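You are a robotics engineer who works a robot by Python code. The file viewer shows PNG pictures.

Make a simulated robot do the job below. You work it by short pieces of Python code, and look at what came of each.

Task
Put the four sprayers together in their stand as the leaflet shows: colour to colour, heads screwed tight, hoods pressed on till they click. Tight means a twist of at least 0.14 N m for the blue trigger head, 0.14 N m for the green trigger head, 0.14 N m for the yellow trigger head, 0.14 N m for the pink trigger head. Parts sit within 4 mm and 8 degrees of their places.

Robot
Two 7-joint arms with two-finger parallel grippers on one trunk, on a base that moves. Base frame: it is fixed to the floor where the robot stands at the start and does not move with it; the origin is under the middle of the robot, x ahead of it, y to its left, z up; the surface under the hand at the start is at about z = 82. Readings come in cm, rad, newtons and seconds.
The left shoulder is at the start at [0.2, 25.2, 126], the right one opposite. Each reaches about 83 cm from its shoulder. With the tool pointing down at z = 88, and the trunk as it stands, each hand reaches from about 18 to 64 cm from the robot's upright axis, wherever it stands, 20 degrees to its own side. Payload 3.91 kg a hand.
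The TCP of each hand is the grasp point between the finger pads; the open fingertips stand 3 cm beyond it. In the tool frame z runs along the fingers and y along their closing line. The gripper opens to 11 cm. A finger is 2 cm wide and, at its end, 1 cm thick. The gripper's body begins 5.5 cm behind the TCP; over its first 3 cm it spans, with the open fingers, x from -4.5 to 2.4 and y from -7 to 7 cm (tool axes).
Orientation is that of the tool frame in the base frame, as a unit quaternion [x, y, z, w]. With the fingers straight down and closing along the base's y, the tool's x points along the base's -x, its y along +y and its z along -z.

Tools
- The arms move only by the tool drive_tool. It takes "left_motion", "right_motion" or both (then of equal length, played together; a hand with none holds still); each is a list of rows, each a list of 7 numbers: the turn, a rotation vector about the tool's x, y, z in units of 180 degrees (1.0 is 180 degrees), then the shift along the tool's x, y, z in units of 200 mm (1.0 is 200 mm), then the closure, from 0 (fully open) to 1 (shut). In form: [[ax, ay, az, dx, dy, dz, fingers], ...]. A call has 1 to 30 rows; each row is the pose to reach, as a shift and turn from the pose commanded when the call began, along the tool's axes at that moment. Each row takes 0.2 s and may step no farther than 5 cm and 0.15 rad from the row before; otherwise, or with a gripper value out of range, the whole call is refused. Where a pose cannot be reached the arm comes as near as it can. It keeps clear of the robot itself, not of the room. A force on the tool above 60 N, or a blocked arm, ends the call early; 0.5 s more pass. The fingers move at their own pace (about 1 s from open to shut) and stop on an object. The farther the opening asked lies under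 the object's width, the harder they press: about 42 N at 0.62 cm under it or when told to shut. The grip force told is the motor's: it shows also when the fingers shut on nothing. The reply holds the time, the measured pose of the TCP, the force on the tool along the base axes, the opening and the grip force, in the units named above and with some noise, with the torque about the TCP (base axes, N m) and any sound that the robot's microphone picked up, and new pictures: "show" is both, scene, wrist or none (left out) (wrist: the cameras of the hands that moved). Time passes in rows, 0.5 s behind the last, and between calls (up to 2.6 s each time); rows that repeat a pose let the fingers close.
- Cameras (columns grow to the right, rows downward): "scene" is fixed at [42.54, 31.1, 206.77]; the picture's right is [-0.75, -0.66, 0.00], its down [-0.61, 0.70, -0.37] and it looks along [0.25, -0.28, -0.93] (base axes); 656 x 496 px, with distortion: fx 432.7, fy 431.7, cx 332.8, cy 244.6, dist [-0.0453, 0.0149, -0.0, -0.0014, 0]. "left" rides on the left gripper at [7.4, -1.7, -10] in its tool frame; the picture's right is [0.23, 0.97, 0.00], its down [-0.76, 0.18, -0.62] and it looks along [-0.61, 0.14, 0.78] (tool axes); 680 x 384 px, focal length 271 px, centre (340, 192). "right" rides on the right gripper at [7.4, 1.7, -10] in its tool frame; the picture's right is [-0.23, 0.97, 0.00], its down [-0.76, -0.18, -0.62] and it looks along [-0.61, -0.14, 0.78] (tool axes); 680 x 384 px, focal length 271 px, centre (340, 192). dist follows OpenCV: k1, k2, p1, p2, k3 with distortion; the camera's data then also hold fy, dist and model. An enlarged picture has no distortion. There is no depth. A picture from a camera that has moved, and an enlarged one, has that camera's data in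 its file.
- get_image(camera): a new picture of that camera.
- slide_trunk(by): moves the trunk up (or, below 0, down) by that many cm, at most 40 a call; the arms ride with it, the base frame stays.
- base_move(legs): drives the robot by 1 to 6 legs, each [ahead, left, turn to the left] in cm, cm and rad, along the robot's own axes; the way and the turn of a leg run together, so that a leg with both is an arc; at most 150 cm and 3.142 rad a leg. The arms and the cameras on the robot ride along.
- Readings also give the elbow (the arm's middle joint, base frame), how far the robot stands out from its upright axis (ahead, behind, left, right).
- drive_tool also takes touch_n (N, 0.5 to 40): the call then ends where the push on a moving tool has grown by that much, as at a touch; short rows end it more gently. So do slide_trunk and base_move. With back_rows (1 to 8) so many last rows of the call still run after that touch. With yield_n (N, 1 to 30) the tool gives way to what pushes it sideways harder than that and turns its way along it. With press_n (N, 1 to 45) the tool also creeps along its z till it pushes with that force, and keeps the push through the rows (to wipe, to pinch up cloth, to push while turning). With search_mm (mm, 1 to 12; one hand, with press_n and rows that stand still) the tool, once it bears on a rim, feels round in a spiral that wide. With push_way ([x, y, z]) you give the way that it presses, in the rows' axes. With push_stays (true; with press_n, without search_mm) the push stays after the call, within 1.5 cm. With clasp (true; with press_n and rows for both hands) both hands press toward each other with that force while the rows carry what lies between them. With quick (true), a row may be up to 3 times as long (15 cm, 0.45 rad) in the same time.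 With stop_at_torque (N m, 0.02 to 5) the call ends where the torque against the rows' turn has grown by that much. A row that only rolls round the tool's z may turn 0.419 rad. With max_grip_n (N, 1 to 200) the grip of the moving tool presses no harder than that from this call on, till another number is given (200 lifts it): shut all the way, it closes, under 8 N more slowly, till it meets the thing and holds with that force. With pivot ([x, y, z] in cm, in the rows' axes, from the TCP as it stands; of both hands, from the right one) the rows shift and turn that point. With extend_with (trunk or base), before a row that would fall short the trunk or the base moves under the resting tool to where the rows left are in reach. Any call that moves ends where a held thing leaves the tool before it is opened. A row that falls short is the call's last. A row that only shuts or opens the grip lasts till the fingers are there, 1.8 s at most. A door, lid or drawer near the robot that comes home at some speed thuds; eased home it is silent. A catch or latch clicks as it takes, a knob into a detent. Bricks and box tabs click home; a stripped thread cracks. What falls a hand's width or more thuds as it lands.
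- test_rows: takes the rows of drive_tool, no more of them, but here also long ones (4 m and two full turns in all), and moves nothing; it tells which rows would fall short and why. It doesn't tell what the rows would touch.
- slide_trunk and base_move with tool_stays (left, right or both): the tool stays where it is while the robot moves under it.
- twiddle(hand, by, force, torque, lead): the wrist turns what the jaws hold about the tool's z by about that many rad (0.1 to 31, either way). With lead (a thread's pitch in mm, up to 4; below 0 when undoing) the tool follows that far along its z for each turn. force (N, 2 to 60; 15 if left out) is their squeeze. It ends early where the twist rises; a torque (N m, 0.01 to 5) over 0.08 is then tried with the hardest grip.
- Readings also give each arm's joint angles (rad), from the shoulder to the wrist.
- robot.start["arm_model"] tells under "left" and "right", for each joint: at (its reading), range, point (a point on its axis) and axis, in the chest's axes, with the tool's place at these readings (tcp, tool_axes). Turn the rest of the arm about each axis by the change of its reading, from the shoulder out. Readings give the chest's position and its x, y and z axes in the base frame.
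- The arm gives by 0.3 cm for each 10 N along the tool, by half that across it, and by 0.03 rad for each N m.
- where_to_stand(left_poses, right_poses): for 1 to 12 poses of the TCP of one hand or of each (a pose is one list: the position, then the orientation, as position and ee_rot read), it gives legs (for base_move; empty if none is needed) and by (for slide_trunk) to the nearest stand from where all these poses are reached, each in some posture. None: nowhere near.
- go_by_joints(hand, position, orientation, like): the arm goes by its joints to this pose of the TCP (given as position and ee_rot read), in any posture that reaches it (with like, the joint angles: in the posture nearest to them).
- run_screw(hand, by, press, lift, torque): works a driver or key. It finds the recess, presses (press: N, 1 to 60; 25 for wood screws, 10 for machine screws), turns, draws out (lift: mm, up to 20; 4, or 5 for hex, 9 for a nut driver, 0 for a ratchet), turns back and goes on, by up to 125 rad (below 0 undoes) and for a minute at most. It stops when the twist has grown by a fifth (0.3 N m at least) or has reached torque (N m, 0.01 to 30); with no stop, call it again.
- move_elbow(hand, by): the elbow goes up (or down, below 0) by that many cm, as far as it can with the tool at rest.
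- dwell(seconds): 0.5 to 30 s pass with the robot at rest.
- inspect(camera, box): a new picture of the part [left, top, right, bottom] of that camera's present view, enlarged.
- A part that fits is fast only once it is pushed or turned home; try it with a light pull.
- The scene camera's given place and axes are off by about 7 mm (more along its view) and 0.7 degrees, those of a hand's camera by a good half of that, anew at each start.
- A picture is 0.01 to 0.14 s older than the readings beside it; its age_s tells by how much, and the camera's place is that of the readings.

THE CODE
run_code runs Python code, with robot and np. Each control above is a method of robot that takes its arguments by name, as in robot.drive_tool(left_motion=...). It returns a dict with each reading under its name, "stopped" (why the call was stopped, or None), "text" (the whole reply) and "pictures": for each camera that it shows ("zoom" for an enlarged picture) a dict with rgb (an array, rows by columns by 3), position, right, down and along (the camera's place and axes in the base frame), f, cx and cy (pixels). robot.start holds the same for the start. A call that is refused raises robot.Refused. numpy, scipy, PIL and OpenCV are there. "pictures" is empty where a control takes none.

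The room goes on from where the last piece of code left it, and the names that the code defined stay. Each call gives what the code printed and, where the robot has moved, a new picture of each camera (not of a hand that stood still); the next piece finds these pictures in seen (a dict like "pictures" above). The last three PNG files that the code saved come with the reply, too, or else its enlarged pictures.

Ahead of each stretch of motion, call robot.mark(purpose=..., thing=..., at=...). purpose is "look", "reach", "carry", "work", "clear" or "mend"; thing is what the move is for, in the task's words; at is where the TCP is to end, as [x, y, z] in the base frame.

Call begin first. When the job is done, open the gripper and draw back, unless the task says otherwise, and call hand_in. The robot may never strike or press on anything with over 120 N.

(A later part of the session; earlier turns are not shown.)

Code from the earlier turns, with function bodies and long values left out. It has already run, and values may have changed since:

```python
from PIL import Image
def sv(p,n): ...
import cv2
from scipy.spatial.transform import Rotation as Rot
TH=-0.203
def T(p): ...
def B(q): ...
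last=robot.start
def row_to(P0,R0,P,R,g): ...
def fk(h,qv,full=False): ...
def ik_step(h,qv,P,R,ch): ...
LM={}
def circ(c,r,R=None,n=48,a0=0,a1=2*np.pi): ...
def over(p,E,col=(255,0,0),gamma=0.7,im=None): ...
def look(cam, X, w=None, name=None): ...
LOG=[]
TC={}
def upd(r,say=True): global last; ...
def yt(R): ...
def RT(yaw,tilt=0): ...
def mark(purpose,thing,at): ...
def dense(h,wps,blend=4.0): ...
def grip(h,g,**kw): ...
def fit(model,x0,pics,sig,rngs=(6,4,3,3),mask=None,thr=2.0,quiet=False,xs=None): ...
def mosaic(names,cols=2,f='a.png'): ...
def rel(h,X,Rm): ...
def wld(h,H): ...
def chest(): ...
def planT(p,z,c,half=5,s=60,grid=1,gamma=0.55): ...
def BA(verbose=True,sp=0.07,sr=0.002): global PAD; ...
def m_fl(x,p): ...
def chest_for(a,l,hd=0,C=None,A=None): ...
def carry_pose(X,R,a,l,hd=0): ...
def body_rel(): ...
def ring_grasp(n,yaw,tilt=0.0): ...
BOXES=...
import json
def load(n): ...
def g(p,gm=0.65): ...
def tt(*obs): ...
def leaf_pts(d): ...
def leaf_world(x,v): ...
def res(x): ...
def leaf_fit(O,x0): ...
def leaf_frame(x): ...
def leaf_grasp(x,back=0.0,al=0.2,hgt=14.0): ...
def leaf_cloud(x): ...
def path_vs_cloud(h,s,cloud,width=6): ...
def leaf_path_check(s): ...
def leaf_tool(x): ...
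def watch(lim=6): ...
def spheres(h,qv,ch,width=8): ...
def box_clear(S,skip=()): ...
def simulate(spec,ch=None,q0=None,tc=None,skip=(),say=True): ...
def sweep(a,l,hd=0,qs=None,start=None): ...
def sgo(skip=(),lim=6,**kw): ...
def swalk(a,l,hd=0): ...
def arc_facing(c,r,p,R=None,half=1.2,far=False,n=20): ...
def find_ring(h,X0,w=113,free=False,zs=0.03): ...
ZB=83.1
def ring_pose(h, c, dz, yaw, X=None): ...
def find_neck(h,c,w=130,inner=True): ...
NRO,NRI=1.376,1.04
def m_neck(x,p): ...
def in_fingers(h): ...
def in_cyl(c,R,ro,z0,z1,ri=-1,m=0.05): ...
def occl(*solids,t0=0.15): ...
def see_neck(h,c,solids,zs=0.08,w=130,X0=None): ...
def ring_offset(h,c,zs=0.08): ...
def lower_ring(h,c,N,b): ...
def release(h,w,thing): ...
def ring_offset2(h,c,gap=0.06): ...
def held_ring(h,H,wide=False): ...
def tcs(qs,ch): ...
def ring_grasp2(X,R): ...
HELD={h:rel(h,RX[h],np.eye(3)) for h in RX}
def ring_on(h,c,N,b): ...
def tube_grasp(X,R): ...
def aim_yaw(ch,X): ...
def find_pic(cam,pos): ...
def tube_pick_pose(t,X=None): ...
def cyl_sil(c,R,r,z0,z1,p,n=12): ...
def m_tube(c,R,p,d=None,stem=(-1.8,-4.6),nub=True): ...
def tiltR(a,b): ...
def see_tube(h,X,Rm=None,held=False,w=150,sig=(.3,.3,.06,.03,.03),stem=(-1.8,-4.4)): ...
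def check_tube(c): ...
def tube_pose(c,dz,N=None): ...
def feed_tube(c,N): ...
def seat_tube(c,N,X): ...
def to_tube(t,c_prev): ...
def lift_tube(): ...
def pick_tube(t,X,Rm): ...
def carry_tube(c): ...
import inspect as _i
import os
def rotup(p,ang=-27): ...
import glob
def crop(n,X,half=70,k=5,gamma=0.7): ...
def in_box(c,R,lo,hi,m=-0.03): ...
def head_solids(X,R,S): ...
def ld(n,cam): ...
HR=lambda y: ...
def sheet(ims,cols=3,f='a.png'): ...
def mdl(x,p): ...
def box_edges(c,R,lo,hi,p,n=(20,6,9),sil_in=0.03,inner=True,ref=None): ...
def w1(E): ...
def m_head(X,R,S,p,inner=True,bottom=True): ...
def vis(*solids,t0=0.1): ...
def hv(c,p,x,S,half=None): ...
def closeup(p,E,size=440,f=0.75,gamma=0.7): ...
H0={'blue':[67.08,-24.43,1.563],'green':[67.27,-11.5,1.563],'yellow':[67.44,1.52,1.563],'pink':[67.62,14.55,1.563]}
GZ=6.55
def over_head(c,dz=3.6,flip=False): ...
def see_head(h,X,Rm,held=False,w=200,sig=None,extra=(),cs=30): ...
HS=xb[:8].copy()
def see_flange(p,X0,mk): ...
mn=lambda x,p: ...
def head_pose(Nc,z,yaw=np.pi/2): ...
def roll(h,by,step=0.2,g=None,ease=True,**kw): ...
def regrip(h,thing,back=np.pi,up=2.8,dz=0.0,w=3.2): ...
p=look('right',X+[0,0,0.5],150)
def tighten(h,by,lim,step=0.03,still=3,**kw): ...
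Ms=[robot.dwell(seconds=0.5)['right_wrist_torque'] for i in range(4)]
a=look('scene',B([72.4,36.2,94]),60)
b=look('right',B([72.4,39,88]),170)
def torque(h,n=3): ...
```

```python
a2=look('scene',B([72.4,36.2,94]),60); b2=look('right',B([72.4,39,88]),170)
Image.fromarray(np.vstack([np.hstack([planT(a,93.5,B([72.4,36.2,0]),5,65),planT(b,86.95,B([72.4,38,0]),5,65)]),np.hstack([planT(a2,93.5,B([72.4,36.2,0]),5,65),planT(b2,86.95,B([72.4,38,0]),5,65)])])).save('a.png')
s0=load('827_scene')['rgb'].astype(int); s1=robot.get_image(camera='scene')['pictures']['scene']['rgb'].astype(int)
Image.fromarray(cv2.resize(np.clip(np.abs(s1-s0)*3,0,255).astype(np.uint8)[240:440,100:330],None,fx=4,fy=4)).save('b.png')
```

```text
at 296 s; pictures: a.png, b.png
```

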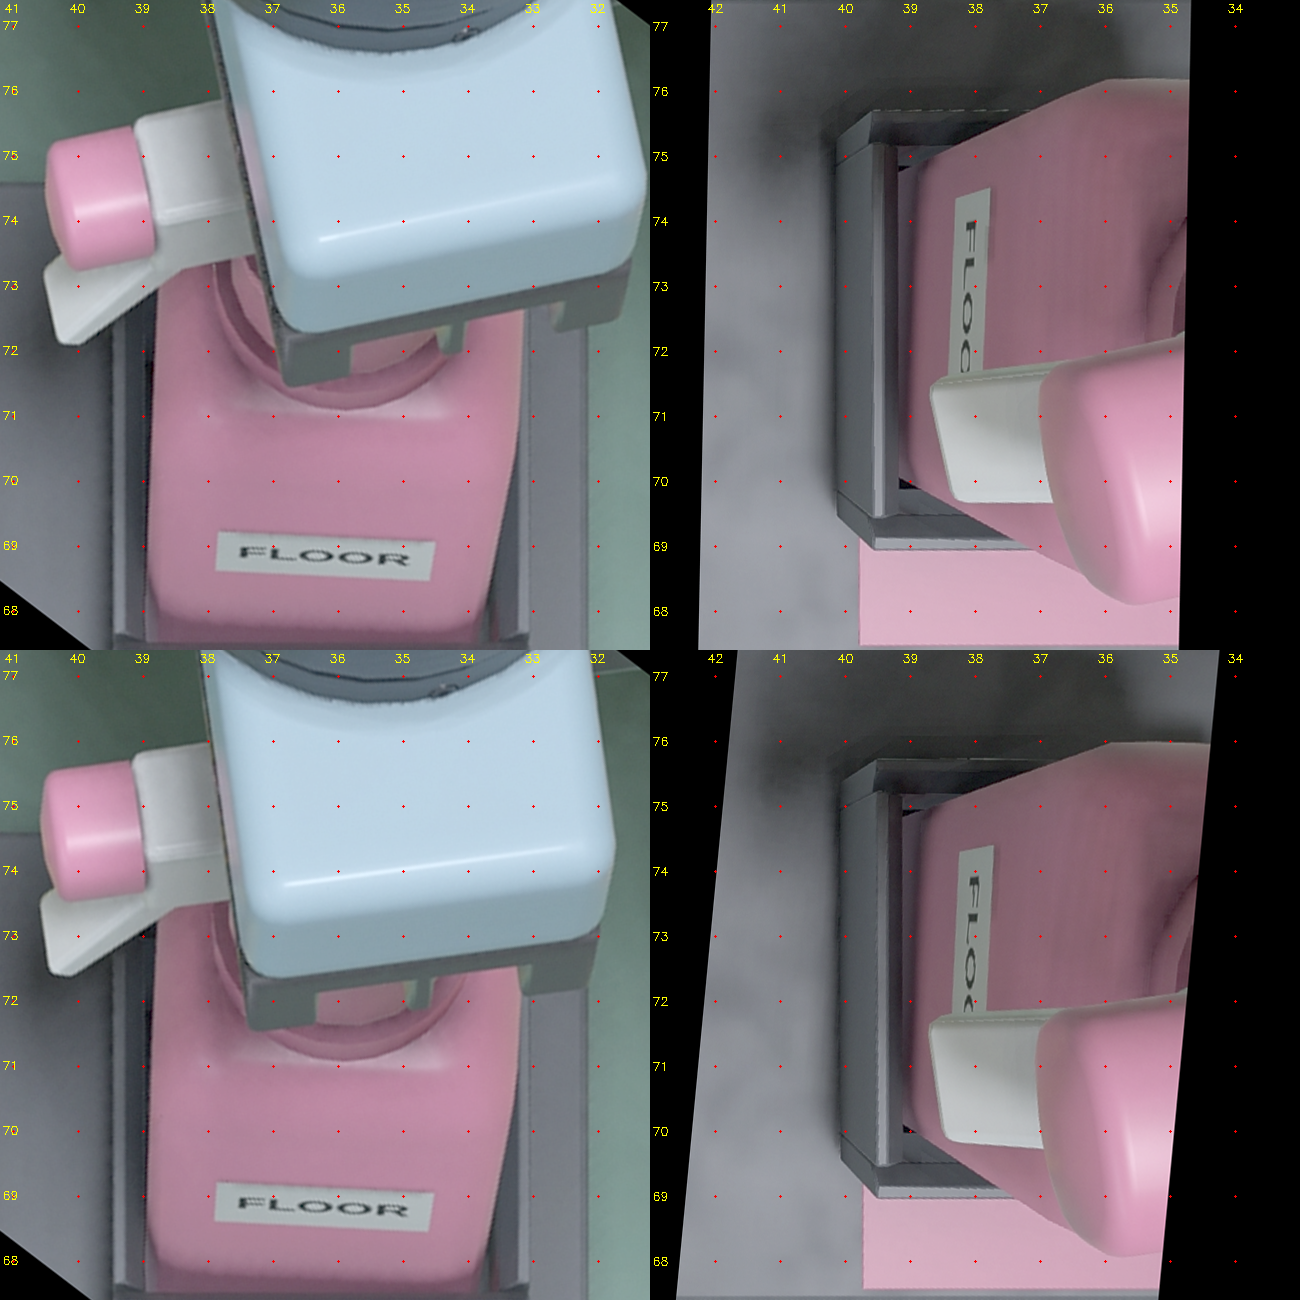

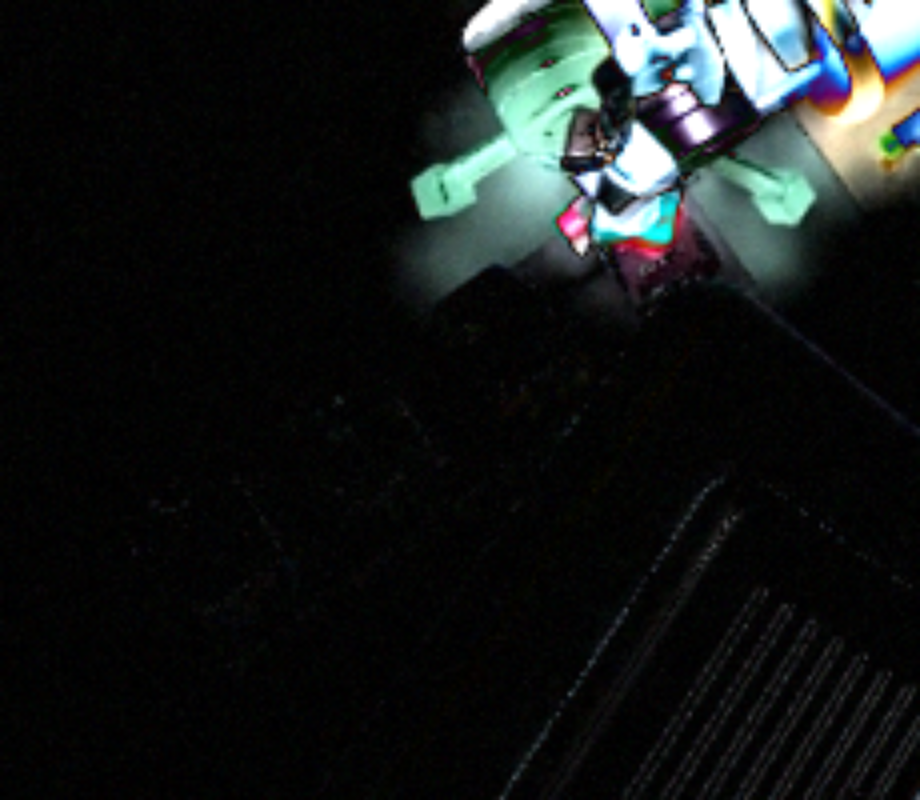

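```python
r=tighten('right',0.085,0.13,step=0.03,still=2); torque('right',2)
```

```text
t=297.6 stopped: None | base [18.2 38.5] 0.443
  left [ 50.13  82.18 103.98] yaw/tilt 2.018 -0.279 w 5.57 g 0.1 F [-0.1, -0.8, -1.6] M [0.0, 0.0, -0.01] q [ 2.14  1.01 -1.31  1.89 -1.26  1.64 -0.64] elb [ 20.  97. 113.]
  right [ 72.44  36.16 102.83] yaw/tilt -1.519 -0.010 w 1.51 g 24.1 F [-0.8, 0.9, -0.5] M [-0.04, 0.01, 0.23] q [ 2.24  0.91 -1.44  1.9   1.75 -1.77  2.98] elb [ 66.   7. 115.]
  >> right joints allow a turn about the tool's z of: [0.0, -5.934]
  >> stops so far: 1
head [72.48 36.04 96.2 ] yaw 1.624
Mz [0.23 0.22 0.23] mean 0.227
at 299 s; pictures: scene, right
```

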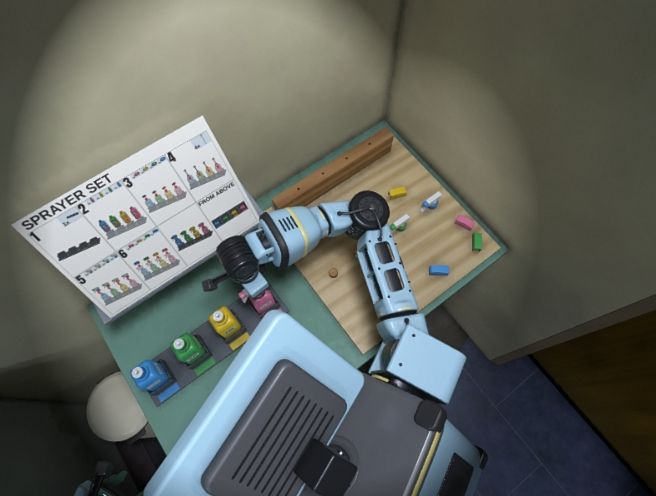

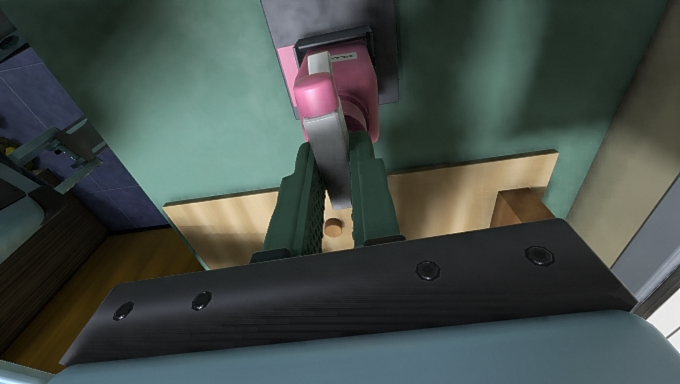

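```python
def fitted_box(c):
    n=T(LM['N1'+c]); BOXES[c+'_n']=([n[0]-2,n[1]-2.3,95],[n[0]+2,n[1]+5,101.9])
def to_head(c,prev):
    release('right',3.3,prev+' trigger head'); fitted_box(prev)
    P,R=TC['right']; Pp,Rp=over_head(c); y0=yt(R)[0]; Pt=T(P); Q=T(Pp)
    mid=lambda s,z:B([Pt[0]+(Q[0]-Pt[0])*min(1,s*1.5),Pt[1]+(Q[1]-Pt[1])*s,z])
    wps=[(P+[0,0,4],R),(mid(0.45,106.5),RT(y0+(1.563-y0)*0.45,0)),(mid(0.95,98),RT(y0+(1.563-y0)*0.95,0)),(Pp,Rp)]
    mark('reach',c+' trigger head',Pp-[0,0,3.6])
    sgo(right=dict(wps=wps,v=3.6,w=0.14,blend=2.0),skip=(prev+'_n',))
    X,Rm=see_head('right',B([*H0[c][:2],ZB]),HR(H0[c][2]),w=260); return X,Rm
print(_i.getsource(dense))
X,Rm=to_head('yellow','pink')
Image.fromarray(cv2.resize(see_head.im,None,fx=1.5,fy=1.5,interpolation=cv2.INTER_CUBIC)).save('a.png'); sv(look('scene',B([72.4,37,98]),70),'b.png')
```

```text
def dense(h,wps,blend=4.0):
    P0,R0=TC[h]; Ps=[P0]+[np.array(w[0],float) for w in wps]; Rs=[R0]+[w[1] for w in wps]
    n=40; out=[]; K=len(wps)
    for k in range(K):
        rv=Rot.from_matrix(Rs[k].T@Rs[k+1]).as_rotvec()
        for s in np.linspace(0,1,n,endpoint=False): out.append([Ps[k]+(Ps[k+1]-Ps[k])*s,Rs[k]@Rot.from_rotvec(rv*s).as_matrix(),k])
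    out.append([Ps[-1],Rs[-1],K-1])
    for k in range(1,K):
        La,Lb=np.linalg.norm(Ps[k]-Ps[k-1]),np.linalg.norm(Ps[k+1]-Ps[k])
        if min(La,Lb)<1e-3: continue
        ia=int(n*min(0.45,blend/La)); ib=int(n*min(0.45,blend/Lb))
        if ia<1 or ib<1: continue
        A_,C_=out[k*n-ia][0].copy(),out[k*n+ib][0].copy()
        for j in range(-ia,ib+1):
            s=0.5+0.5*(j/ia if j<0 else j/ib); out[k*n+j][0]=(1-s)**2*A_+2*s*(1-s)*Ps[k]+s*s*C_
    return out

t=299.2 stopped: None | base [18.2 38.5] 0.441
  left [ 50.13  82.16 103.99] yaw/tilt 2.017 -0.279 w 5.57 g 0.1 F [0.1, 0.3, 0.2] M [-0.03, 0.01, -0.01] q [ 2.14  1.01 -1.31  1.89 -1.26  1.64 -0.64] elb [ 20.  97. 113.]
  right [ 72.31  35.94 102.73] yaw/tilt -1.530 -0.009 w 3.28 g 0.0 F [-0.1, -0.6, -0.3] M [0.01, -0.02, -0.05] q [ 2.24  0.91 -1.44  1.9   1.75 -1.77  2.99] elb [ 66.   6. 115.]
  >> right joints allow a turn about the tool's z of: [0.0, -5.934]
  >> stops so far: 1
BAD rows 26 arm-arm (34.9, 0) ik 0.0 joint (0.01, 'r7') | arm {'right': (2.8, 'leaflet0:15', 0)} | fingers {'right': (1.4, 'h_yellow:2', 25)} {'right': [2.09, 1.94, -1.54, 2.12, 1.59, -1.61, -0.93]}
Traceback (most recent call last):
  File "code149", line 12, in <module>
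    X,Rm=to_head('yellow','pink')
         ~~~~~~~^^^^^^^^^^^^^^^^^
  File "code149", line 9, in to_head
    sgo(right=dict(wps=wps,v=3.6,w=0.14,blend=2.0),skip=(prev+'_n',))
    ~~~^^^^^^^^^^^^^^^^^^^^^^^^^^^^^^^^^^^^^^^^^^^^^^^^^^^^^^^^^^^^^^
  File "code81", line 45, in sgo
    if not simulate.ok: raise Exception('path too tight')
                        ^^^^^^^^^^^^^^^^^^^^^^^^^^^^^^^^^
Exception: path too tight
at 299 s; pictures: scene, right
```

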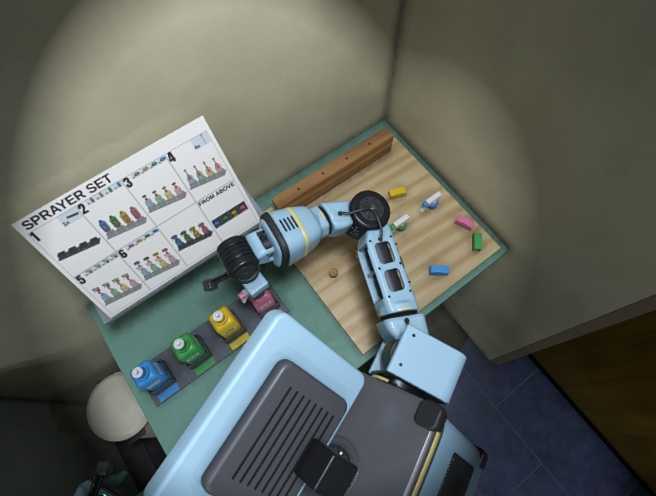

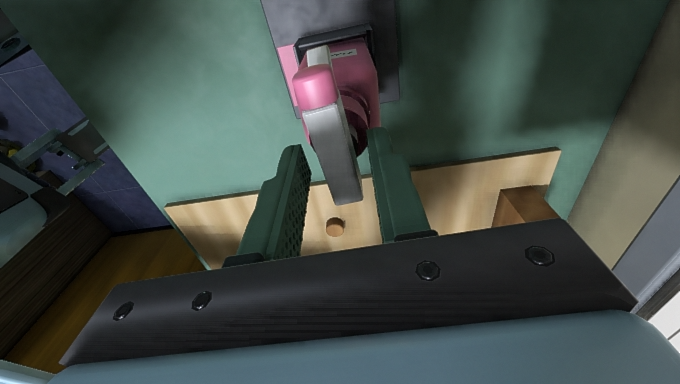

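```python
src=_i.getsource(simulate).replace("lim=min(lim,(round(float(mg.min()),2),h[0]+str(mg.argmin()+1)))","mg[6]+=0.1*(i<3); lim=min(lim,(round(float(mg.min()),2),h[0]+str(mg.argmin()+1)))")
exec(src)
def to_head(c,prev,rel_=True):
    if rel_: release('right',3.3,prev+' trigger head'); fitted_box(prev)
    P,R=TC['right']; Pp,Rp=over_head(c); y0=yt(R)[0]; Pt=T(P); Q=T(Pp)
    mid=lambda s,z:B([Pt[0]+(Q[0]-Pt[0])*min(1,s*1.5),Pt[1]+(Q[1]-Pt[1])*s,z])
    wps=[(P+[0,0,4],RT(y0+0.15,0)),(mid(0.45,106.5),RT(y0+(1.563-y0)*0.45,0)),(mid(0.95,98),RT(y0+(1.563-y0)*0.95,0)),(Pp,Rp)]
    mark('reach',c+' trigger head',Pp-[0,0,3.6])
    sgo(right=dict(wps=wps,v=2.5,w=0.14,blend=1.0),skip=(prev+'_n',))
    X,Rm=see_head('right',B([*H0[c][:2],ZB]),HR(H0[c][2]),w=260); return X,Rm
X,Rm=to_head('yellow','pink',False)
Image.fromarray(cv2.resize(see_head.im,None,fx=1.5,fy=1.5,interpolation=cv2.INTER_CUBIC)).save('a.png'); sv(look('scene',B([72.4,37,98]),70),'b.png')
```

```text
t=304.9 stopped: None | base [18.2 38.5] 0.443
  left [ 50.13  82.17 104.  ] yaw/tilt 2.018 -0.279 w 5.57 g 0.1 F [-0.3, -0.8, 0.7] M [0.0, -0.01, 0.01] q [ 2.14  1.01 -1.3   1.89 -1.26  1.64 -0.64] elb [ 20.  97. 113.]
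  right [67.57  1.6  93.2 ] yaw/tilt 1.564 -0.000 w 3.28 g 0.0 F [0.7, 0.5, 0.3] M [0.0, 0.0, -0.01] q [ 2.13  1.93 -1.56  2.12  1.59 -1.63 -0.93] elb [ 41. -14. 110.]
  >> right joints allow a turn about the tool's z of: [3.84, -1.92]
  >> stops so far: 1
  head [67.439  1.666 83.097] yaw 1.560 lean [-0. -0.  1.] good 0.46
at 305 s; pictures: scene, right, a.png, b.png
```

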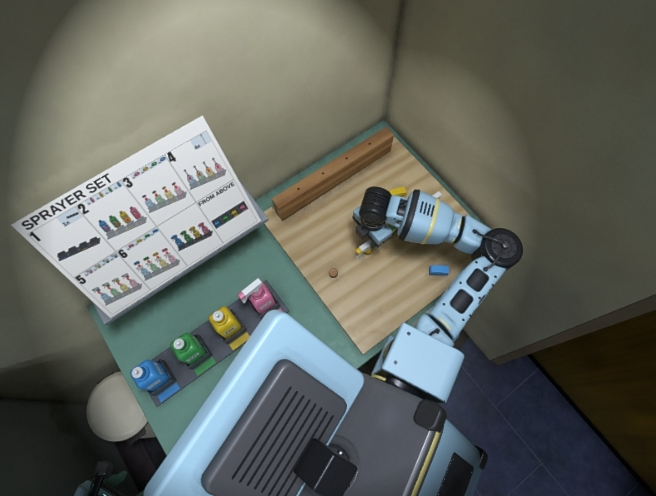

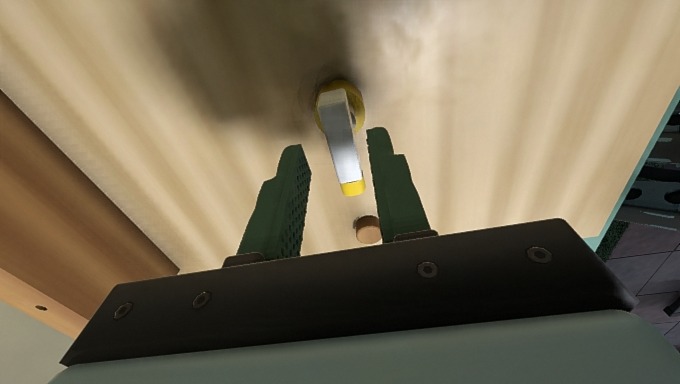

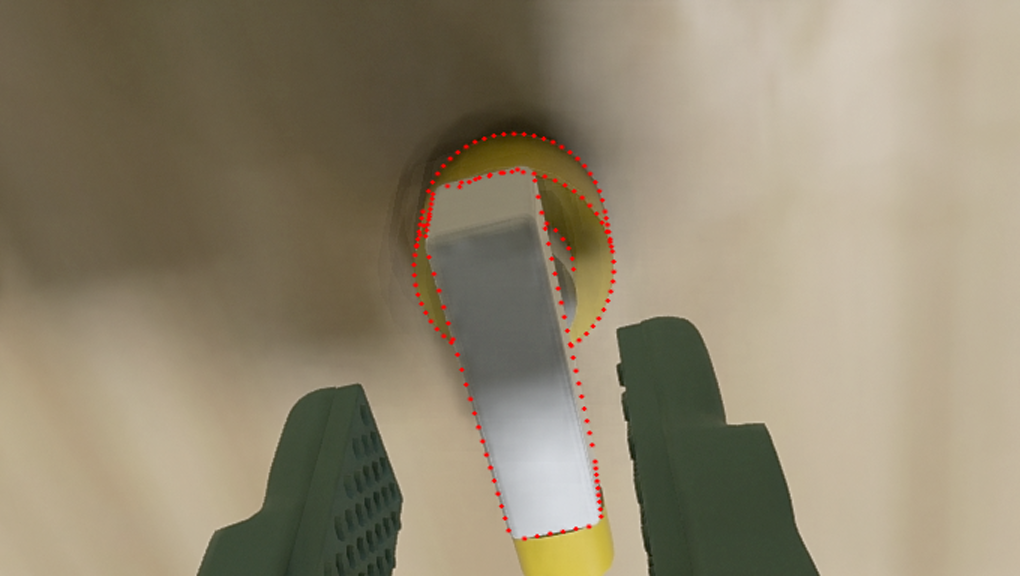

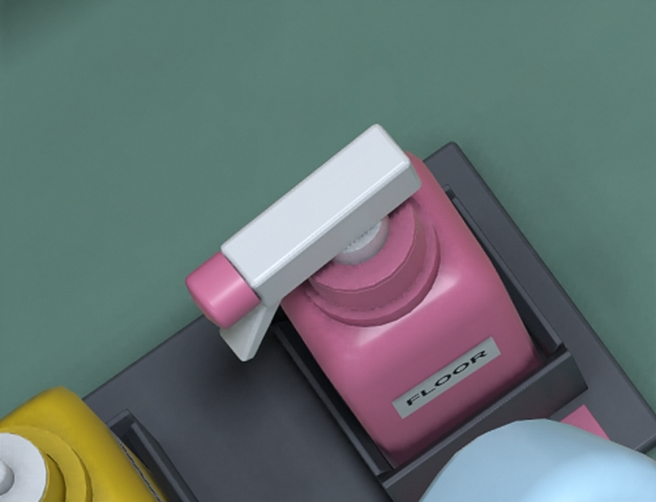

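```python
def take_head(c,X,Rm):
    yw=np.arctan2(Rm[1,0],Rm[0,0])-TH; Xh=np.array([X[0],X[1],ZB])
    sgo(right=dict(wps=[(Xh+[0,0,GZ],RT(yw,0))],v=1.5),skip=('h_'+c,))
    grip('right',1.0,max_grip_n=30); assert abs(last['right_width']-1.5)<0.1
    P,R=TC['right']; X,Rm=see_head('right',P+GZ*R[:,2],HR(yt(R)[0]),held=True,w=260,cs=15); HELD['right']=rel('right',X,Rm); print(HELD['right'][0],Rot.from_matrix(HELD['right'][1]).as_rotvec()); BOXES.pop('h_'+c)
def carry_head(c):
    N=LM['N1'+c]; Nt=T(N); Rv=RT(np.pi/2,0); P,R=TC['right']
    mark('carry',c+' trigger head',[N[0],N[1],103.3])
    sgo(right=dict(wps=[(P+[0,0,7],R),(B([66.7,26,107]),Rv),(B([67,Nt[1]-3.2,107]),Rv),(B([Nt[0],Nt[1],106.7]),Rv)],v=3.8,blend=3))
def neck_under(c):
    N=LM['N1'+c]; X,Rm=wld('right',HELD['right']); X,Rm=see_head('right',X,Rm,held=True,w=260,cs=8); HELD['right']=rel('right',X,Rm); print(HELD['right'][0])
    p=look('right',N+[0,0,-0.3],114); mk=vis(in_fingers('right'),*head_solids(X,Rm,HS))
    Fc=see_flange(p,np.array([N[0],N[1],97.98]),mk)
    mk2=vis(in_fingers('right'),*head_solids(X,Rm,HS),in_cyl(Fc,np.eye(3),1.295,-0.15,0,m=0.01))
    Nc=fit(mn,[Fc[0],Fc[1],97.82],[p],[.3,.3,.02],rngs=(8,6,4,3),mask=mk2,thr=0.8)
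    print('flange',T(Fc).round(3),'neck',T(Nc).round(3),'head',T(X).round(3))
    E=mn(Nc,p); E2=circ(Fc,1.295,n=96); im=over(p,E[mk2(p,E,None)]); im=over(p,E2[mk(p,E2,None)],col=(0,0,255),im=im)
    Image.fromarray(np.vstack([cv2.resize(i[:260,120:560],None,fx=2.2,fy=2.2,interpolation=cv2.INTER_CUBIC) for i in (im,p['rgb'])])).save('a.png'); return Nc
take_head('yellow',X,Rm); carry_head('yellow'); Nc=neck_under('yellow')
```

```text
t=306.3 stopped: None | base [18.2 38.5] 0.443
  left [ 50.13  82.17 103.99] yaw/tilt 2.017 -0.279 w 5.57 g 0.0 F [-0.7, 0.3, -0.4] M [0.0, -0.02, 0.03] q [ 2.14  1.01 -1.3   1.89 -1.26  1.64 -0.64] elb [ 20.  97. 113.]
  right [67.49  1.69 89.77] yaw/tilt 1.564 -0.002 w 3.28 g 0.0 F [0.4, 0.2, 0.0] M [-0.01, -0.01, -0.01] q [ 2.08  1.93 -1.64  2.12  1.54 -1.52 -0.93] elb [ 41. -14. 110.]
  >> right joints allow a turn about the tool's z of: [3.84, -2.094]
  >> stops so far: 1
t=307.6 stopped: None | base [18.2 38.5] 0.443
  left [ 50.14  82.17 103.99] yaw/tilt 2.017 -0.279 w 5.57 g 0.1 F [0.1, -0.1, 0.2] M [-0.02, -0.01, -0.01] q [ 2.14  1.01 -1.3   1.89 -1.26  1.64 -0.64] elb [ 20.  97. 113.]
  right [67.49  1.68 89.77] yaw/tilt 1.564 -0.002 w 1.49 g 25.3 F [0.9, -0.1, -0.3] M [0.02, -0.01, -0.01] q [ 2.08  1.93 -1.64  2.12  1.54 -1.52 -0.93] elb [ 41. -14. 110.]
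  >> right joints allow a turn about the tool's z of: [3.84, -2.094]
  >> stops so far: 1
  head [67.449  1.643 83.196] yaw 1.563 lean [ 0.004 -0.002  1.   ] good 0.24
[0.028 0.025 6.576] [-0.001  3.138 -0.003]
t=311.6 stopped: None | base [18.2 38.5] 0.443
  left [ 50.04  82.15 103.8 ] yaw/tilt 2.018 -0.281 w 5.57 g 0.1 F [-0.1, 0.0, 0.7] M [0.0, 0.01, 0.03] q [ 2.13  1.01 -1.31  1.89 -1.27  1.63 -0.64] elb [ 20.  97. 113.]
  right [ 72.53  47.81 106.82] yaw/tilt 1.571 0.004 w 1.49 g 25.1 F [0.3, -0.4, 0.3] M [0.0, 0.01, 0.0] q [ 2.33  0.55 -1.5   1.58  1.79 -1.77 -0.07] elb [ 68.  18. 119.]
  >> right joints allow a turn about the tool's z of: [3.142, -2.967]
  >> stops so far: 1
  head [ 72.513  47.798 100.267] yaw 1.573 lean [ 0.    -0.007  1.   ] good 0.26
[0.035 0.023 6.555]
  fit n=41 good=0.40 med=0.32 [80.536 32.147 97.98 ]
  fit n=61 good=0.42 med=0.32 [80.575 32.229 97.82 ]
flange [72.401 47.724 97.98 ] neck [72.422 47.812 97.82 ] head [ 72.513  47.798 100.267]
at 312 s; pictures: scene, right, a.png
```

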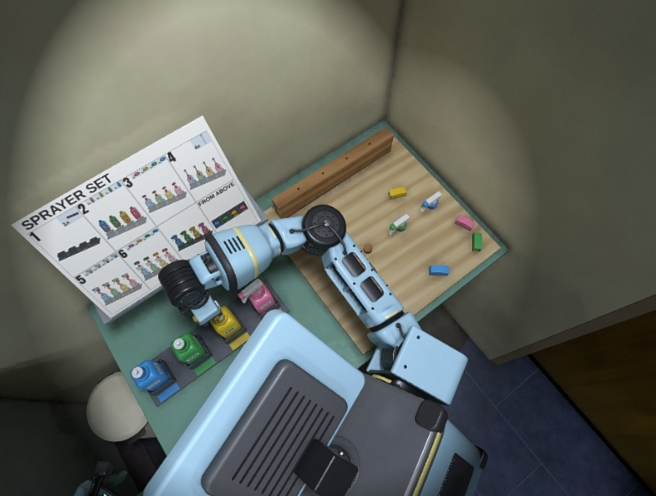

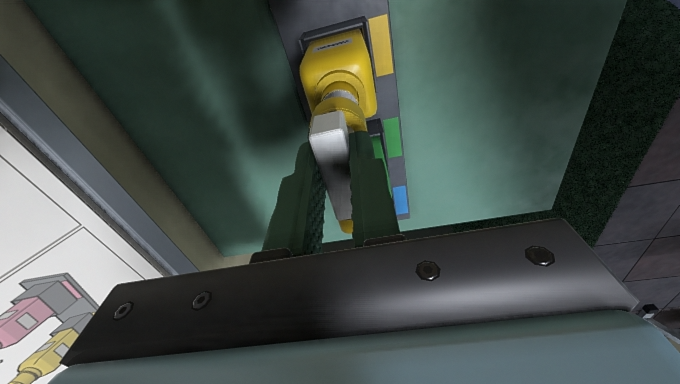

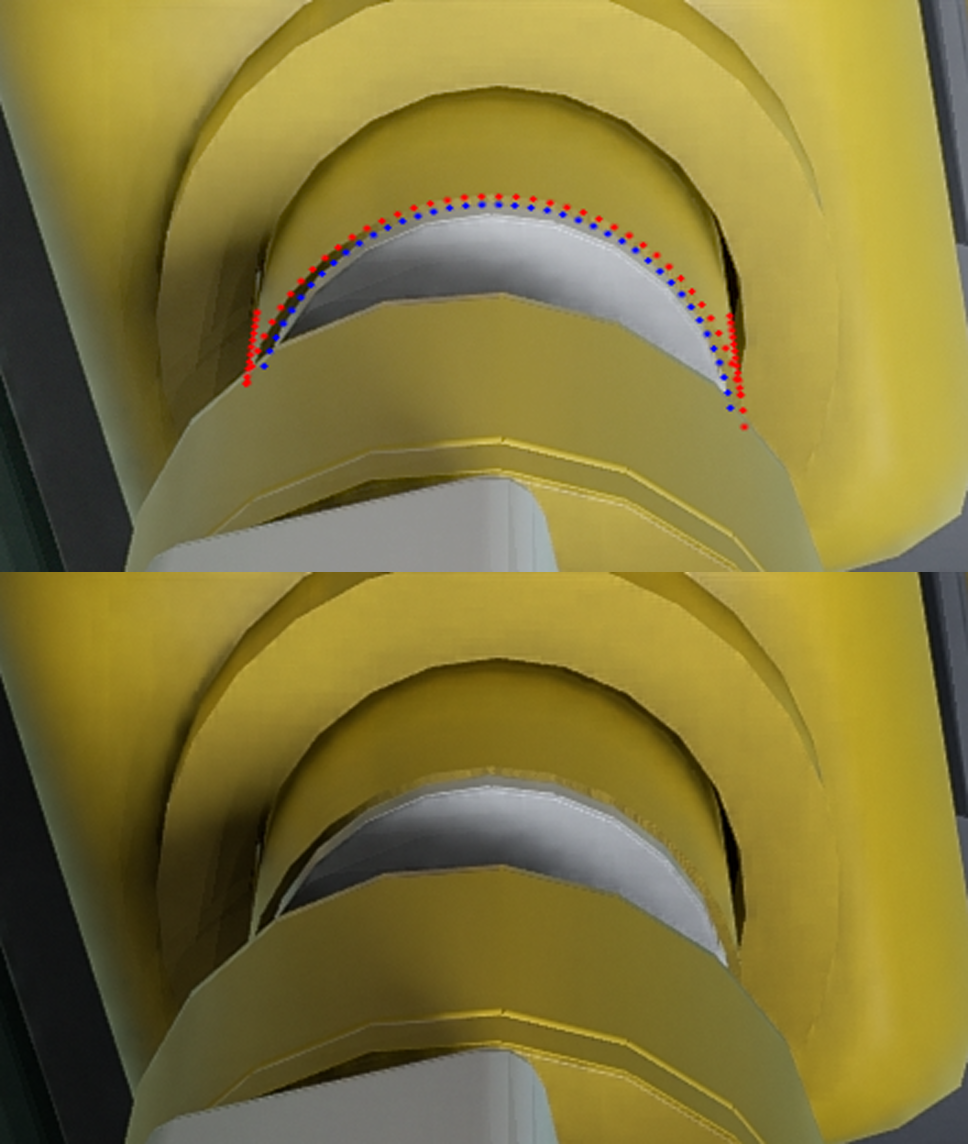

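```python
for by in (3.05,3.1,3.15,3.2,3.3,3.5):
    S=np.linspace(0,by,11)[1:]; print(by,robot.test_rows(right_motion=[[0,0,0,0,0,3.6/20,1]]+[[0,0,float(s/np.pi),0,0,3.6/20,1] for s in S])['text'][:300])
def swivel(h,q,P,R,ch,n=12,sgn=1):
    out=[]; q=np.array(q,float)
    for k in range(n):
        q,e,pts=ik_step(h,q,P,R,ch); out.append((q.copy(),pts[3].copy()))
        p,r,pp,axs=fk(h,q,True); J=np.r_[np.cross(axs,p-pp).T/30,axs.T]; nv=np.linalg.svd(J)[2][-1]
        e2=(ch[1]@(fk(h,q+1e-3*nv,True)[2][3]-pp[3]))[2]; q=q+0.15*nv*np.sign(e2)*sgn
    return out
P,R=TC['right']
for q,el in swivel('right',last['right_joint angles'],P-[0,0,3.8],R,chest(),8): print(q.round(2),T(el).round(1))
```

```text
3.05 every row is in reach
3.1 every row is in reach
3.15 every row is in reach
3.2 every row is in reach
3.3 every row is in reach
3.5 every row is in reach
[ 2.27  0.56 -1.52  1.62  1.75 -1.71 -0.05] [ 68.   17.6 117.2]
[ 2.34  0.56 -1.62  1.62  1.8  -1.64 -0.06] [ 67.6  17.4 119. ]
[ 2.41  0.56 -1.72  1.62  1.86 -1.58 -0.08] [ 67.2  17.4 120.7]
[ 2.48  0.54 -1.82  1.62  1.92 -1.52 -0.1 ] [ 66.6  17.4 122.5]
[ 2.55  0.53 -1.92  1.62  1.98 -1.46 -0.13] [ 66.   17.6 124.2]
[ 2.62  0.5  -2.02  1.62  2.04 -1.4  -0.15] [ 65.2  18.  125.9]
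[ 2.68  0.47 -2.11  1.62  2.1  -1.34 -0.19] [ 64.4  18.5 127.5]
[ 2.74  0.44 -2.2   1.62  2.17 -1.28 -0.22] [ 63.4  19.1 129.1]
at 312 s; pictures: scene
```

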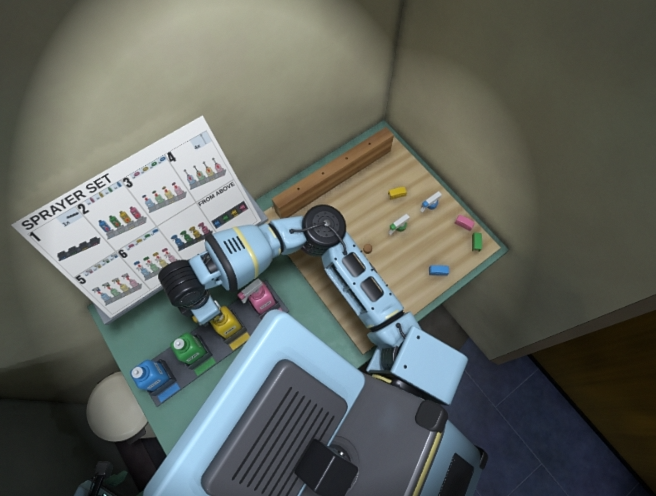

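```python
mark('carry','yellow trigger head',[Nc[0],Nc[1],103.3])
r=upd(robot.move_elbow(hand='right',by=9)); Nc=neck_under('yellow')
```

```text
t=313.1 stopped: None | base [18.2 38.5] 0.441
  left [ 50.05  82.14 103.84] yaw/tilt 2.017 -0.281 w 5.57 g 0.0 F [0.3, -0.1, -0.4] M [-0.03, -0.02, 0.01] q [ 2.14  1.01 -1.31  1.89 -1.26  1.63 -0.64] elb [ 20.  97. 113.]
  right [ 72.51  47.76 106.85] yaw/tilt 1.571 0.004 w 1.49 g 25.6 F [0.2, -0.5, 0.1] M [0.02, 0.03, 0.01] q [ 2.71  0.48 -2.03  1.58  2.12 -1.45 -0.2 ] elb [ 64.  18. 128.]
  >> stops so far: 1
  head [ 72.494  47.751 100.315] yaw 1.573 lean [-0.001 -0.007  1.   ] good 0.25
[0.041 0.021 6.539]
  fit n=41 good=0.42 med=0.28 [80.533 32.123 97.98 ]
  fit n=63 good=0.41 med=0.31 [80.572 32.208 97.821]
flange [72.403 47.7   97.98 ] neck [72.424 47.791 97.821] head [ 72.494  47.751 100.315]
at 313 s; pictures: scene, a.png
```

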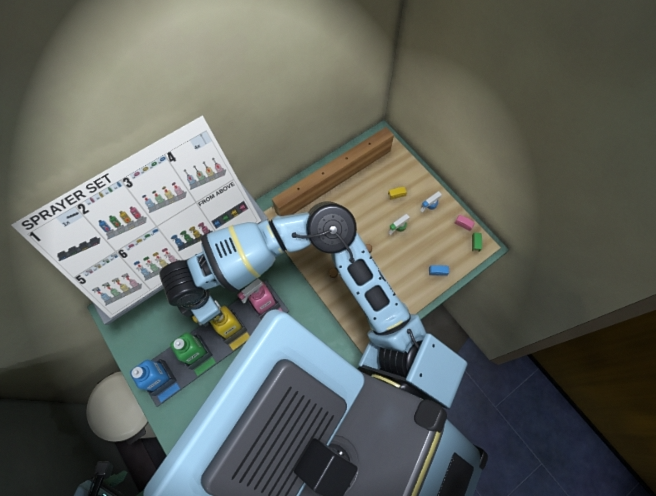

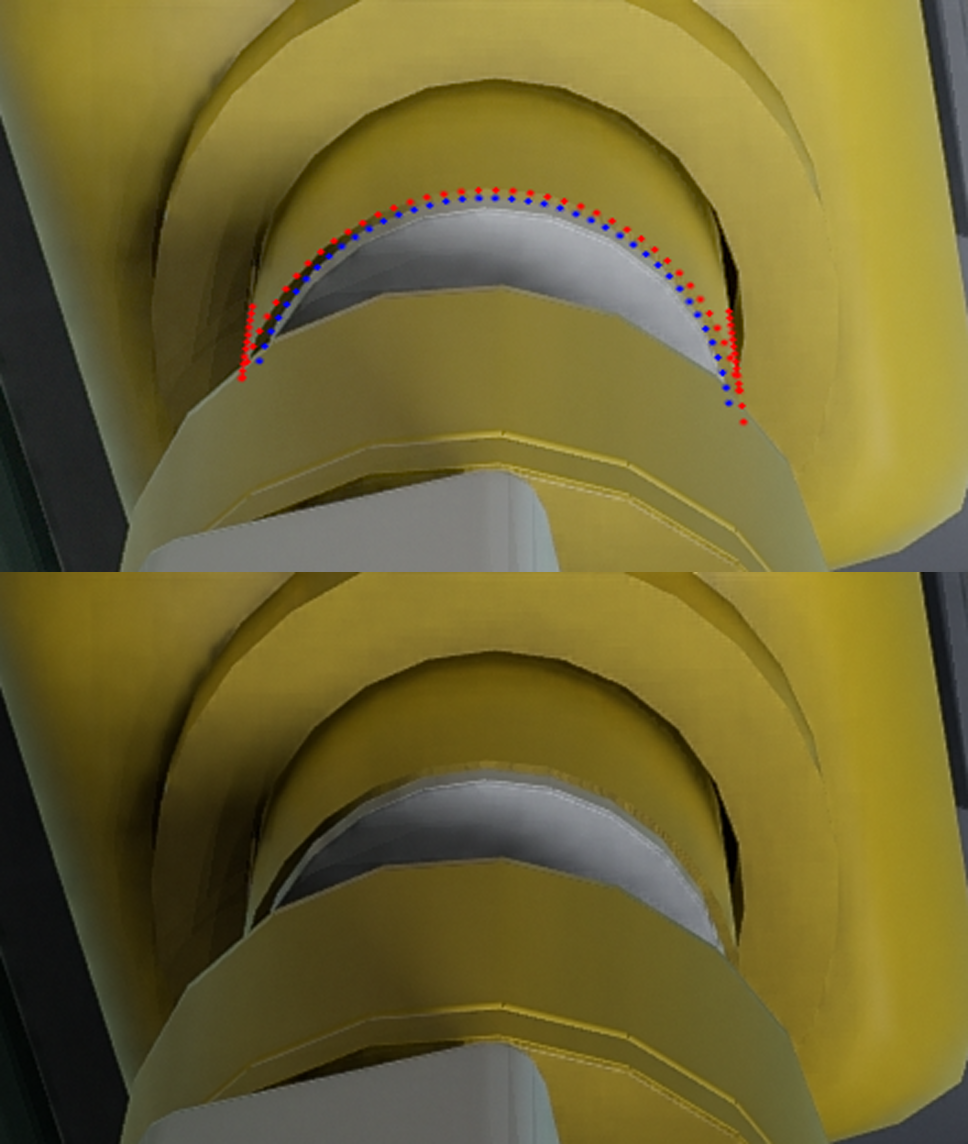

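```python
def set_head(c,Nc):
    mark('carry',c+' trigger head',head_pose(Nc,96.75)[0]); P,R=TC['right']; rows=[]
    for z in [99.8,99.3,98.8,98.4,98.1]+list(np.arange(97.9,96.15,-0.17)):
        Pt,Rt=head_pose(Nc,z); rows.append([float(v) for v in row_to(P,R,Pt,Rt,1.0)])
    upd(robot.drive_tool(right_motion=rows,touch_n=4)); X,Rm=wld('right',HELD['right']); print('head',T(X).round(2)); return X
def hstate():
    X,Rm=wld('right',HELD['right']); y=(np.arctan2(Rm[1,0],Rm[0,0])-TH+np.pi)%(2*np.pi)-np.pi; print('head',T(X).round(2),'yaw %.3f'%y); return X,Rm,y
def stroke(c,by,step=0.3):
    mark('work',c+' trigger head',TC['right'][0]-[0,0,0.15]); roll('right',by,step,press_n=4,stop_at_torque=0.12); return hstate()
def regrip2(c):
    X,Rm=wld('right',HELD['right']); dz=0.28+np.clip(GZ-HELD['right'][0][2],-0.15,0.15)
    regrip('right',c+' trigger head',dz=dz); assert abs(last['right_width']-1.5)<0.1
    X2,Rm2=see_head('right',X,Rm,held=True,w=260,cs=10); HELD['right']=rel('right',X2,Rm2); print(HELD['right'][0])
X=set_head('yellow',Nc)
assert 96.45<X[2]<97.05
X,Rm,y=stroke('yellow',3.1,0.25)
p=look('right',X+[0,0,0.5],150); Image.fromarray(cv2.resize(p['rgb'],None,fx=1.4,fy=1.4,interpolation=cv2.INTER_CUBIC)).save('a.png')
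```

```text
t=315.4 stopped: stopped in row 9 (right hand): the force on the tool changed by as much as was asked; the commanded pose now lies on the row's line, as far along as the tool got | base [18.2 38.5] 0.443
  left [ 49.99  82.21 104.01] yaw/tilt 2.017 -0.280 w 5.57 g 0.0 F [-0.4, 0.3, -0.1] M [-0.02, -0.04, 0.0] q [ 2.14  1.01 -1.31  1.89 -1.26  1.64 -0.64] elb [ 20.  97. 113.]
  right [ 72.43  47.74 104.31] yaw/tilt 1.572 0.004 w 1.48 g 24.8 F [0.2, 0.3, 0.5] M [-0.02, 0.0, 0.0] q [ 2.64  0.51 -1.99  1.61  2.05 -1.44 -0.15] elb [ 65.  18. 126.]
  >> right joints allow a turn about the tool's z of: [3.316, -2.967]
  >> stops so far: 1
  >> stopped in row 9 (right hand): the force on the tool changed by as much as was asked; the commanded pose now lies on the row's line, as far along as the tool got
head [72.43 47.72 97.77]
Traceback (most recent call last):
  File "code154", line 15, in <module>
    assert 96.45<X[2]<97.05
           ^^^^^^^^^^^^^^^^
AssertionError
at 315 s; pictures: scene, right
```

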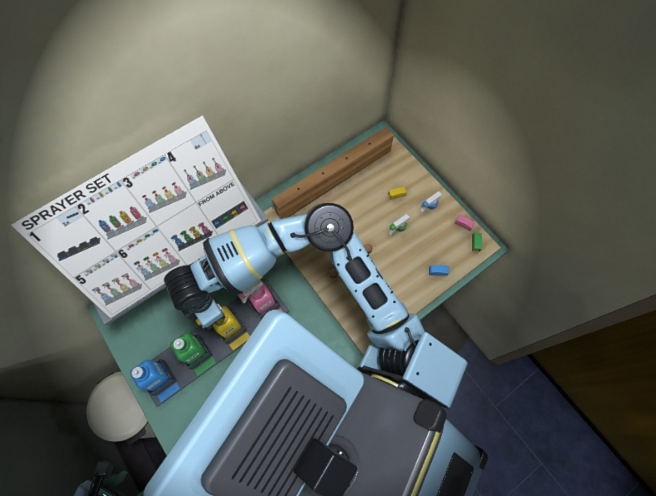

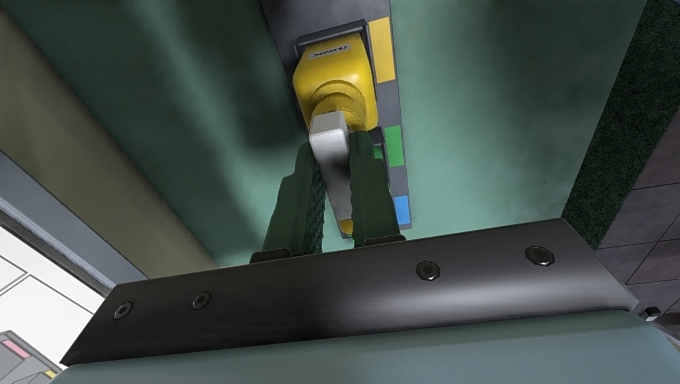

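```python
X,Rm=wld('right',HELD['right']); X,Rm=see_head('right',X,Rm,held=True,w=260,cs=8); print(rel('right',X,Rm)[0],Rot.from_matrix(rel('right',X,Rm)[1]).as_rotvec())
p=look('right',X+B([0,-1,-0.3]),114)
mk=vis(in_fingers('right'),*head_solids(X,Rm,HS))
Rg=fit(lambda x,p:np.vstack([circ(x[:3],2.0,n=96)]),[Nc[0],Nc[1],96.1],[p],[.3,.3,.02],rngs=(10,6,4,3),mask=mk,thr=0.8); print('ring',T(Rg))
E=np.vstack([circ(Rg,2.0,n=96),cyl_sil(Nc,np.eye(3),NRO,-1.7,-0.1,p,12),circ([Nc[0],Nc[1],96.1],NRO,n=64)])
Image.fromarray(np.vstack([cv2.resize(i[:300,100:580],None,fx=2.4,fy=2.4,interpolation=cv2.INTER_CUBIC) for i in (over(p,E[mk(p,E,None)]),p['rgb'])])).save('a.png')
sv(look('scene',B([72.4,47.7,97]),50),'b.png')
```

```text
head [72.433 47.711 97.783] yaw 1.562 lean [ 0.    -0.005  1.   ] good 0.28
[0.052 0.014 6.528] [-0.015  3.14  -0.004]
  fit n=57 good=0.42 med=0.53 [80.621 32.13  96.098]
ring [72.487 47.724 96.098]
at 315 s; pictures: a.png, b.png
```

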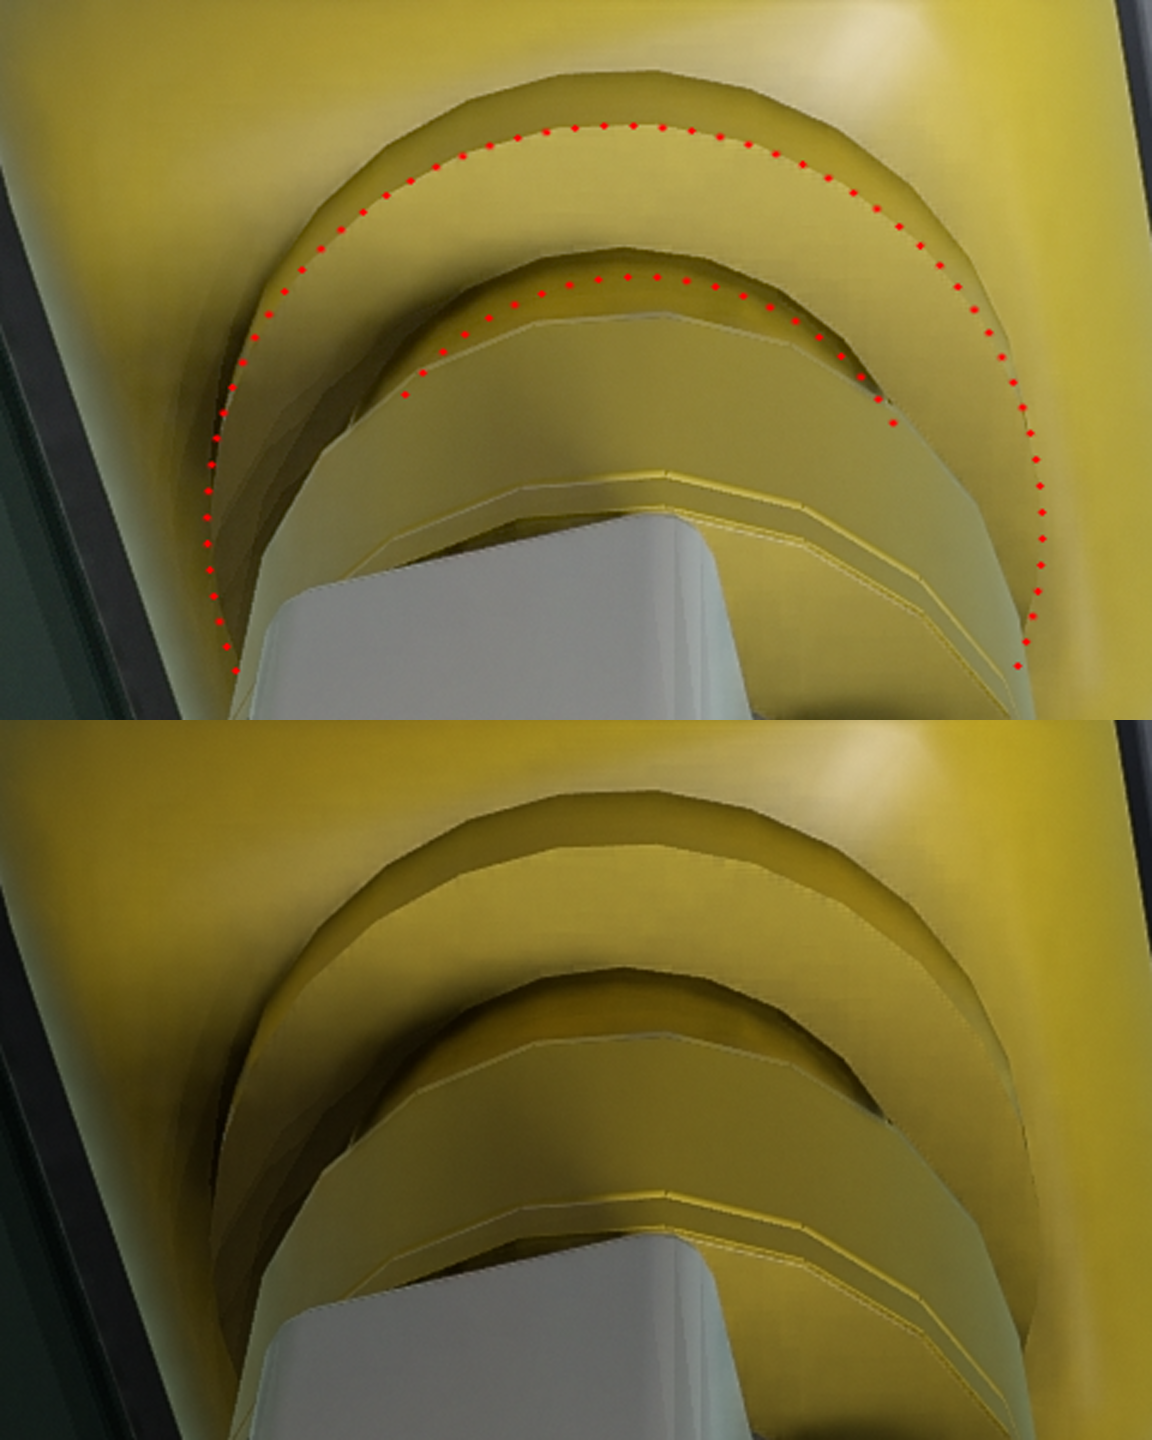

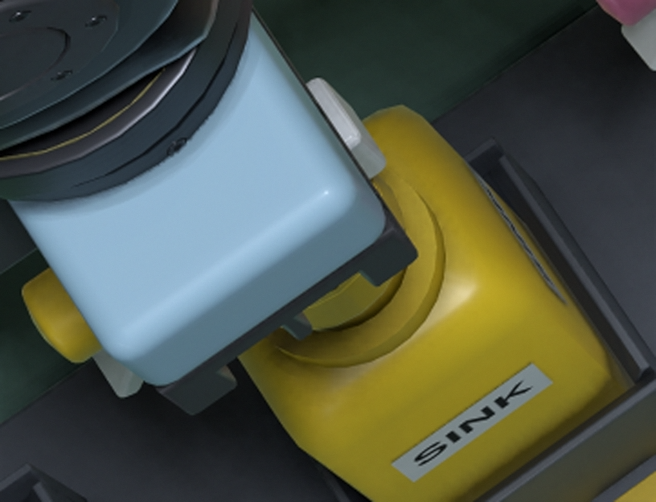

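```python
zf=[f for f in sorted(glob.glob('pics/*_zoom.json'),key=lambda f:int(os.path.basename(f).split('_')[0]))][-8:]
for f in zf:
    d=json.load(open(f)); print(f,T(d['position']).round(2),round(d['f']))
pz=[ld(os.path.basename(f)[:-5],'right') for f in zf if abs(T(json.load(open(f))['position'])[2]-116.8)<1][-2:]
Xo=B([72.494,47.751,100.315]); mko=vis(*head_solids(Xo,HR(1.573),HS))
for q_ in pz:
    Ro=fit(lambda x,p:circ(x[:3],2.0,n=96),[Rg[0],Rg[1],96.1],[q_],[.3,.3,.02],rngs=(10,6,4,3),mask=mko,thr=0.8); print('ring before',T(Ro))
print('neck before',T(Nc),'neck now',T(Nc+Rg-Ro),'head now',T(X))
```

```text
pics/975_zoom.json [65.74 -5.69 99.77] 708
pics/981_zoom.json [ 70.81  40.35 116.77] 708
pics/983_zoom.json [ 70.81  40.35 116.77] 1601
pics/996_zoom.json [ 70.79  40.31 116.8 ] 708
pics/998_zoom.json [ 70.79  40.31 116.8 ] 1616
pics/1005_zoom.json [ 70.7   40.29 114.26] 709
pics/1007_zoom.json [ 70.7   40.29 114.26] 1616
pics/1009_zoom.json [ 35.4   39.04 206.77] 5609
  fit n=45 good=0.31 med=0.66 [80.498 32.101 96.1  ]
ring before [72.374 47.671 96.1  ]
  fit n=48 good=0.31 med=0.65 [80.567 32.257 96.099]
ring before [72.41  47.837 96.099]
neck before [72.424 47.791 97.821] neck now [72.502 47.677 97.82 ] head now [72.433 47.711 97.783]
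at 315 s; pictures: none, as the robot has not moved
```

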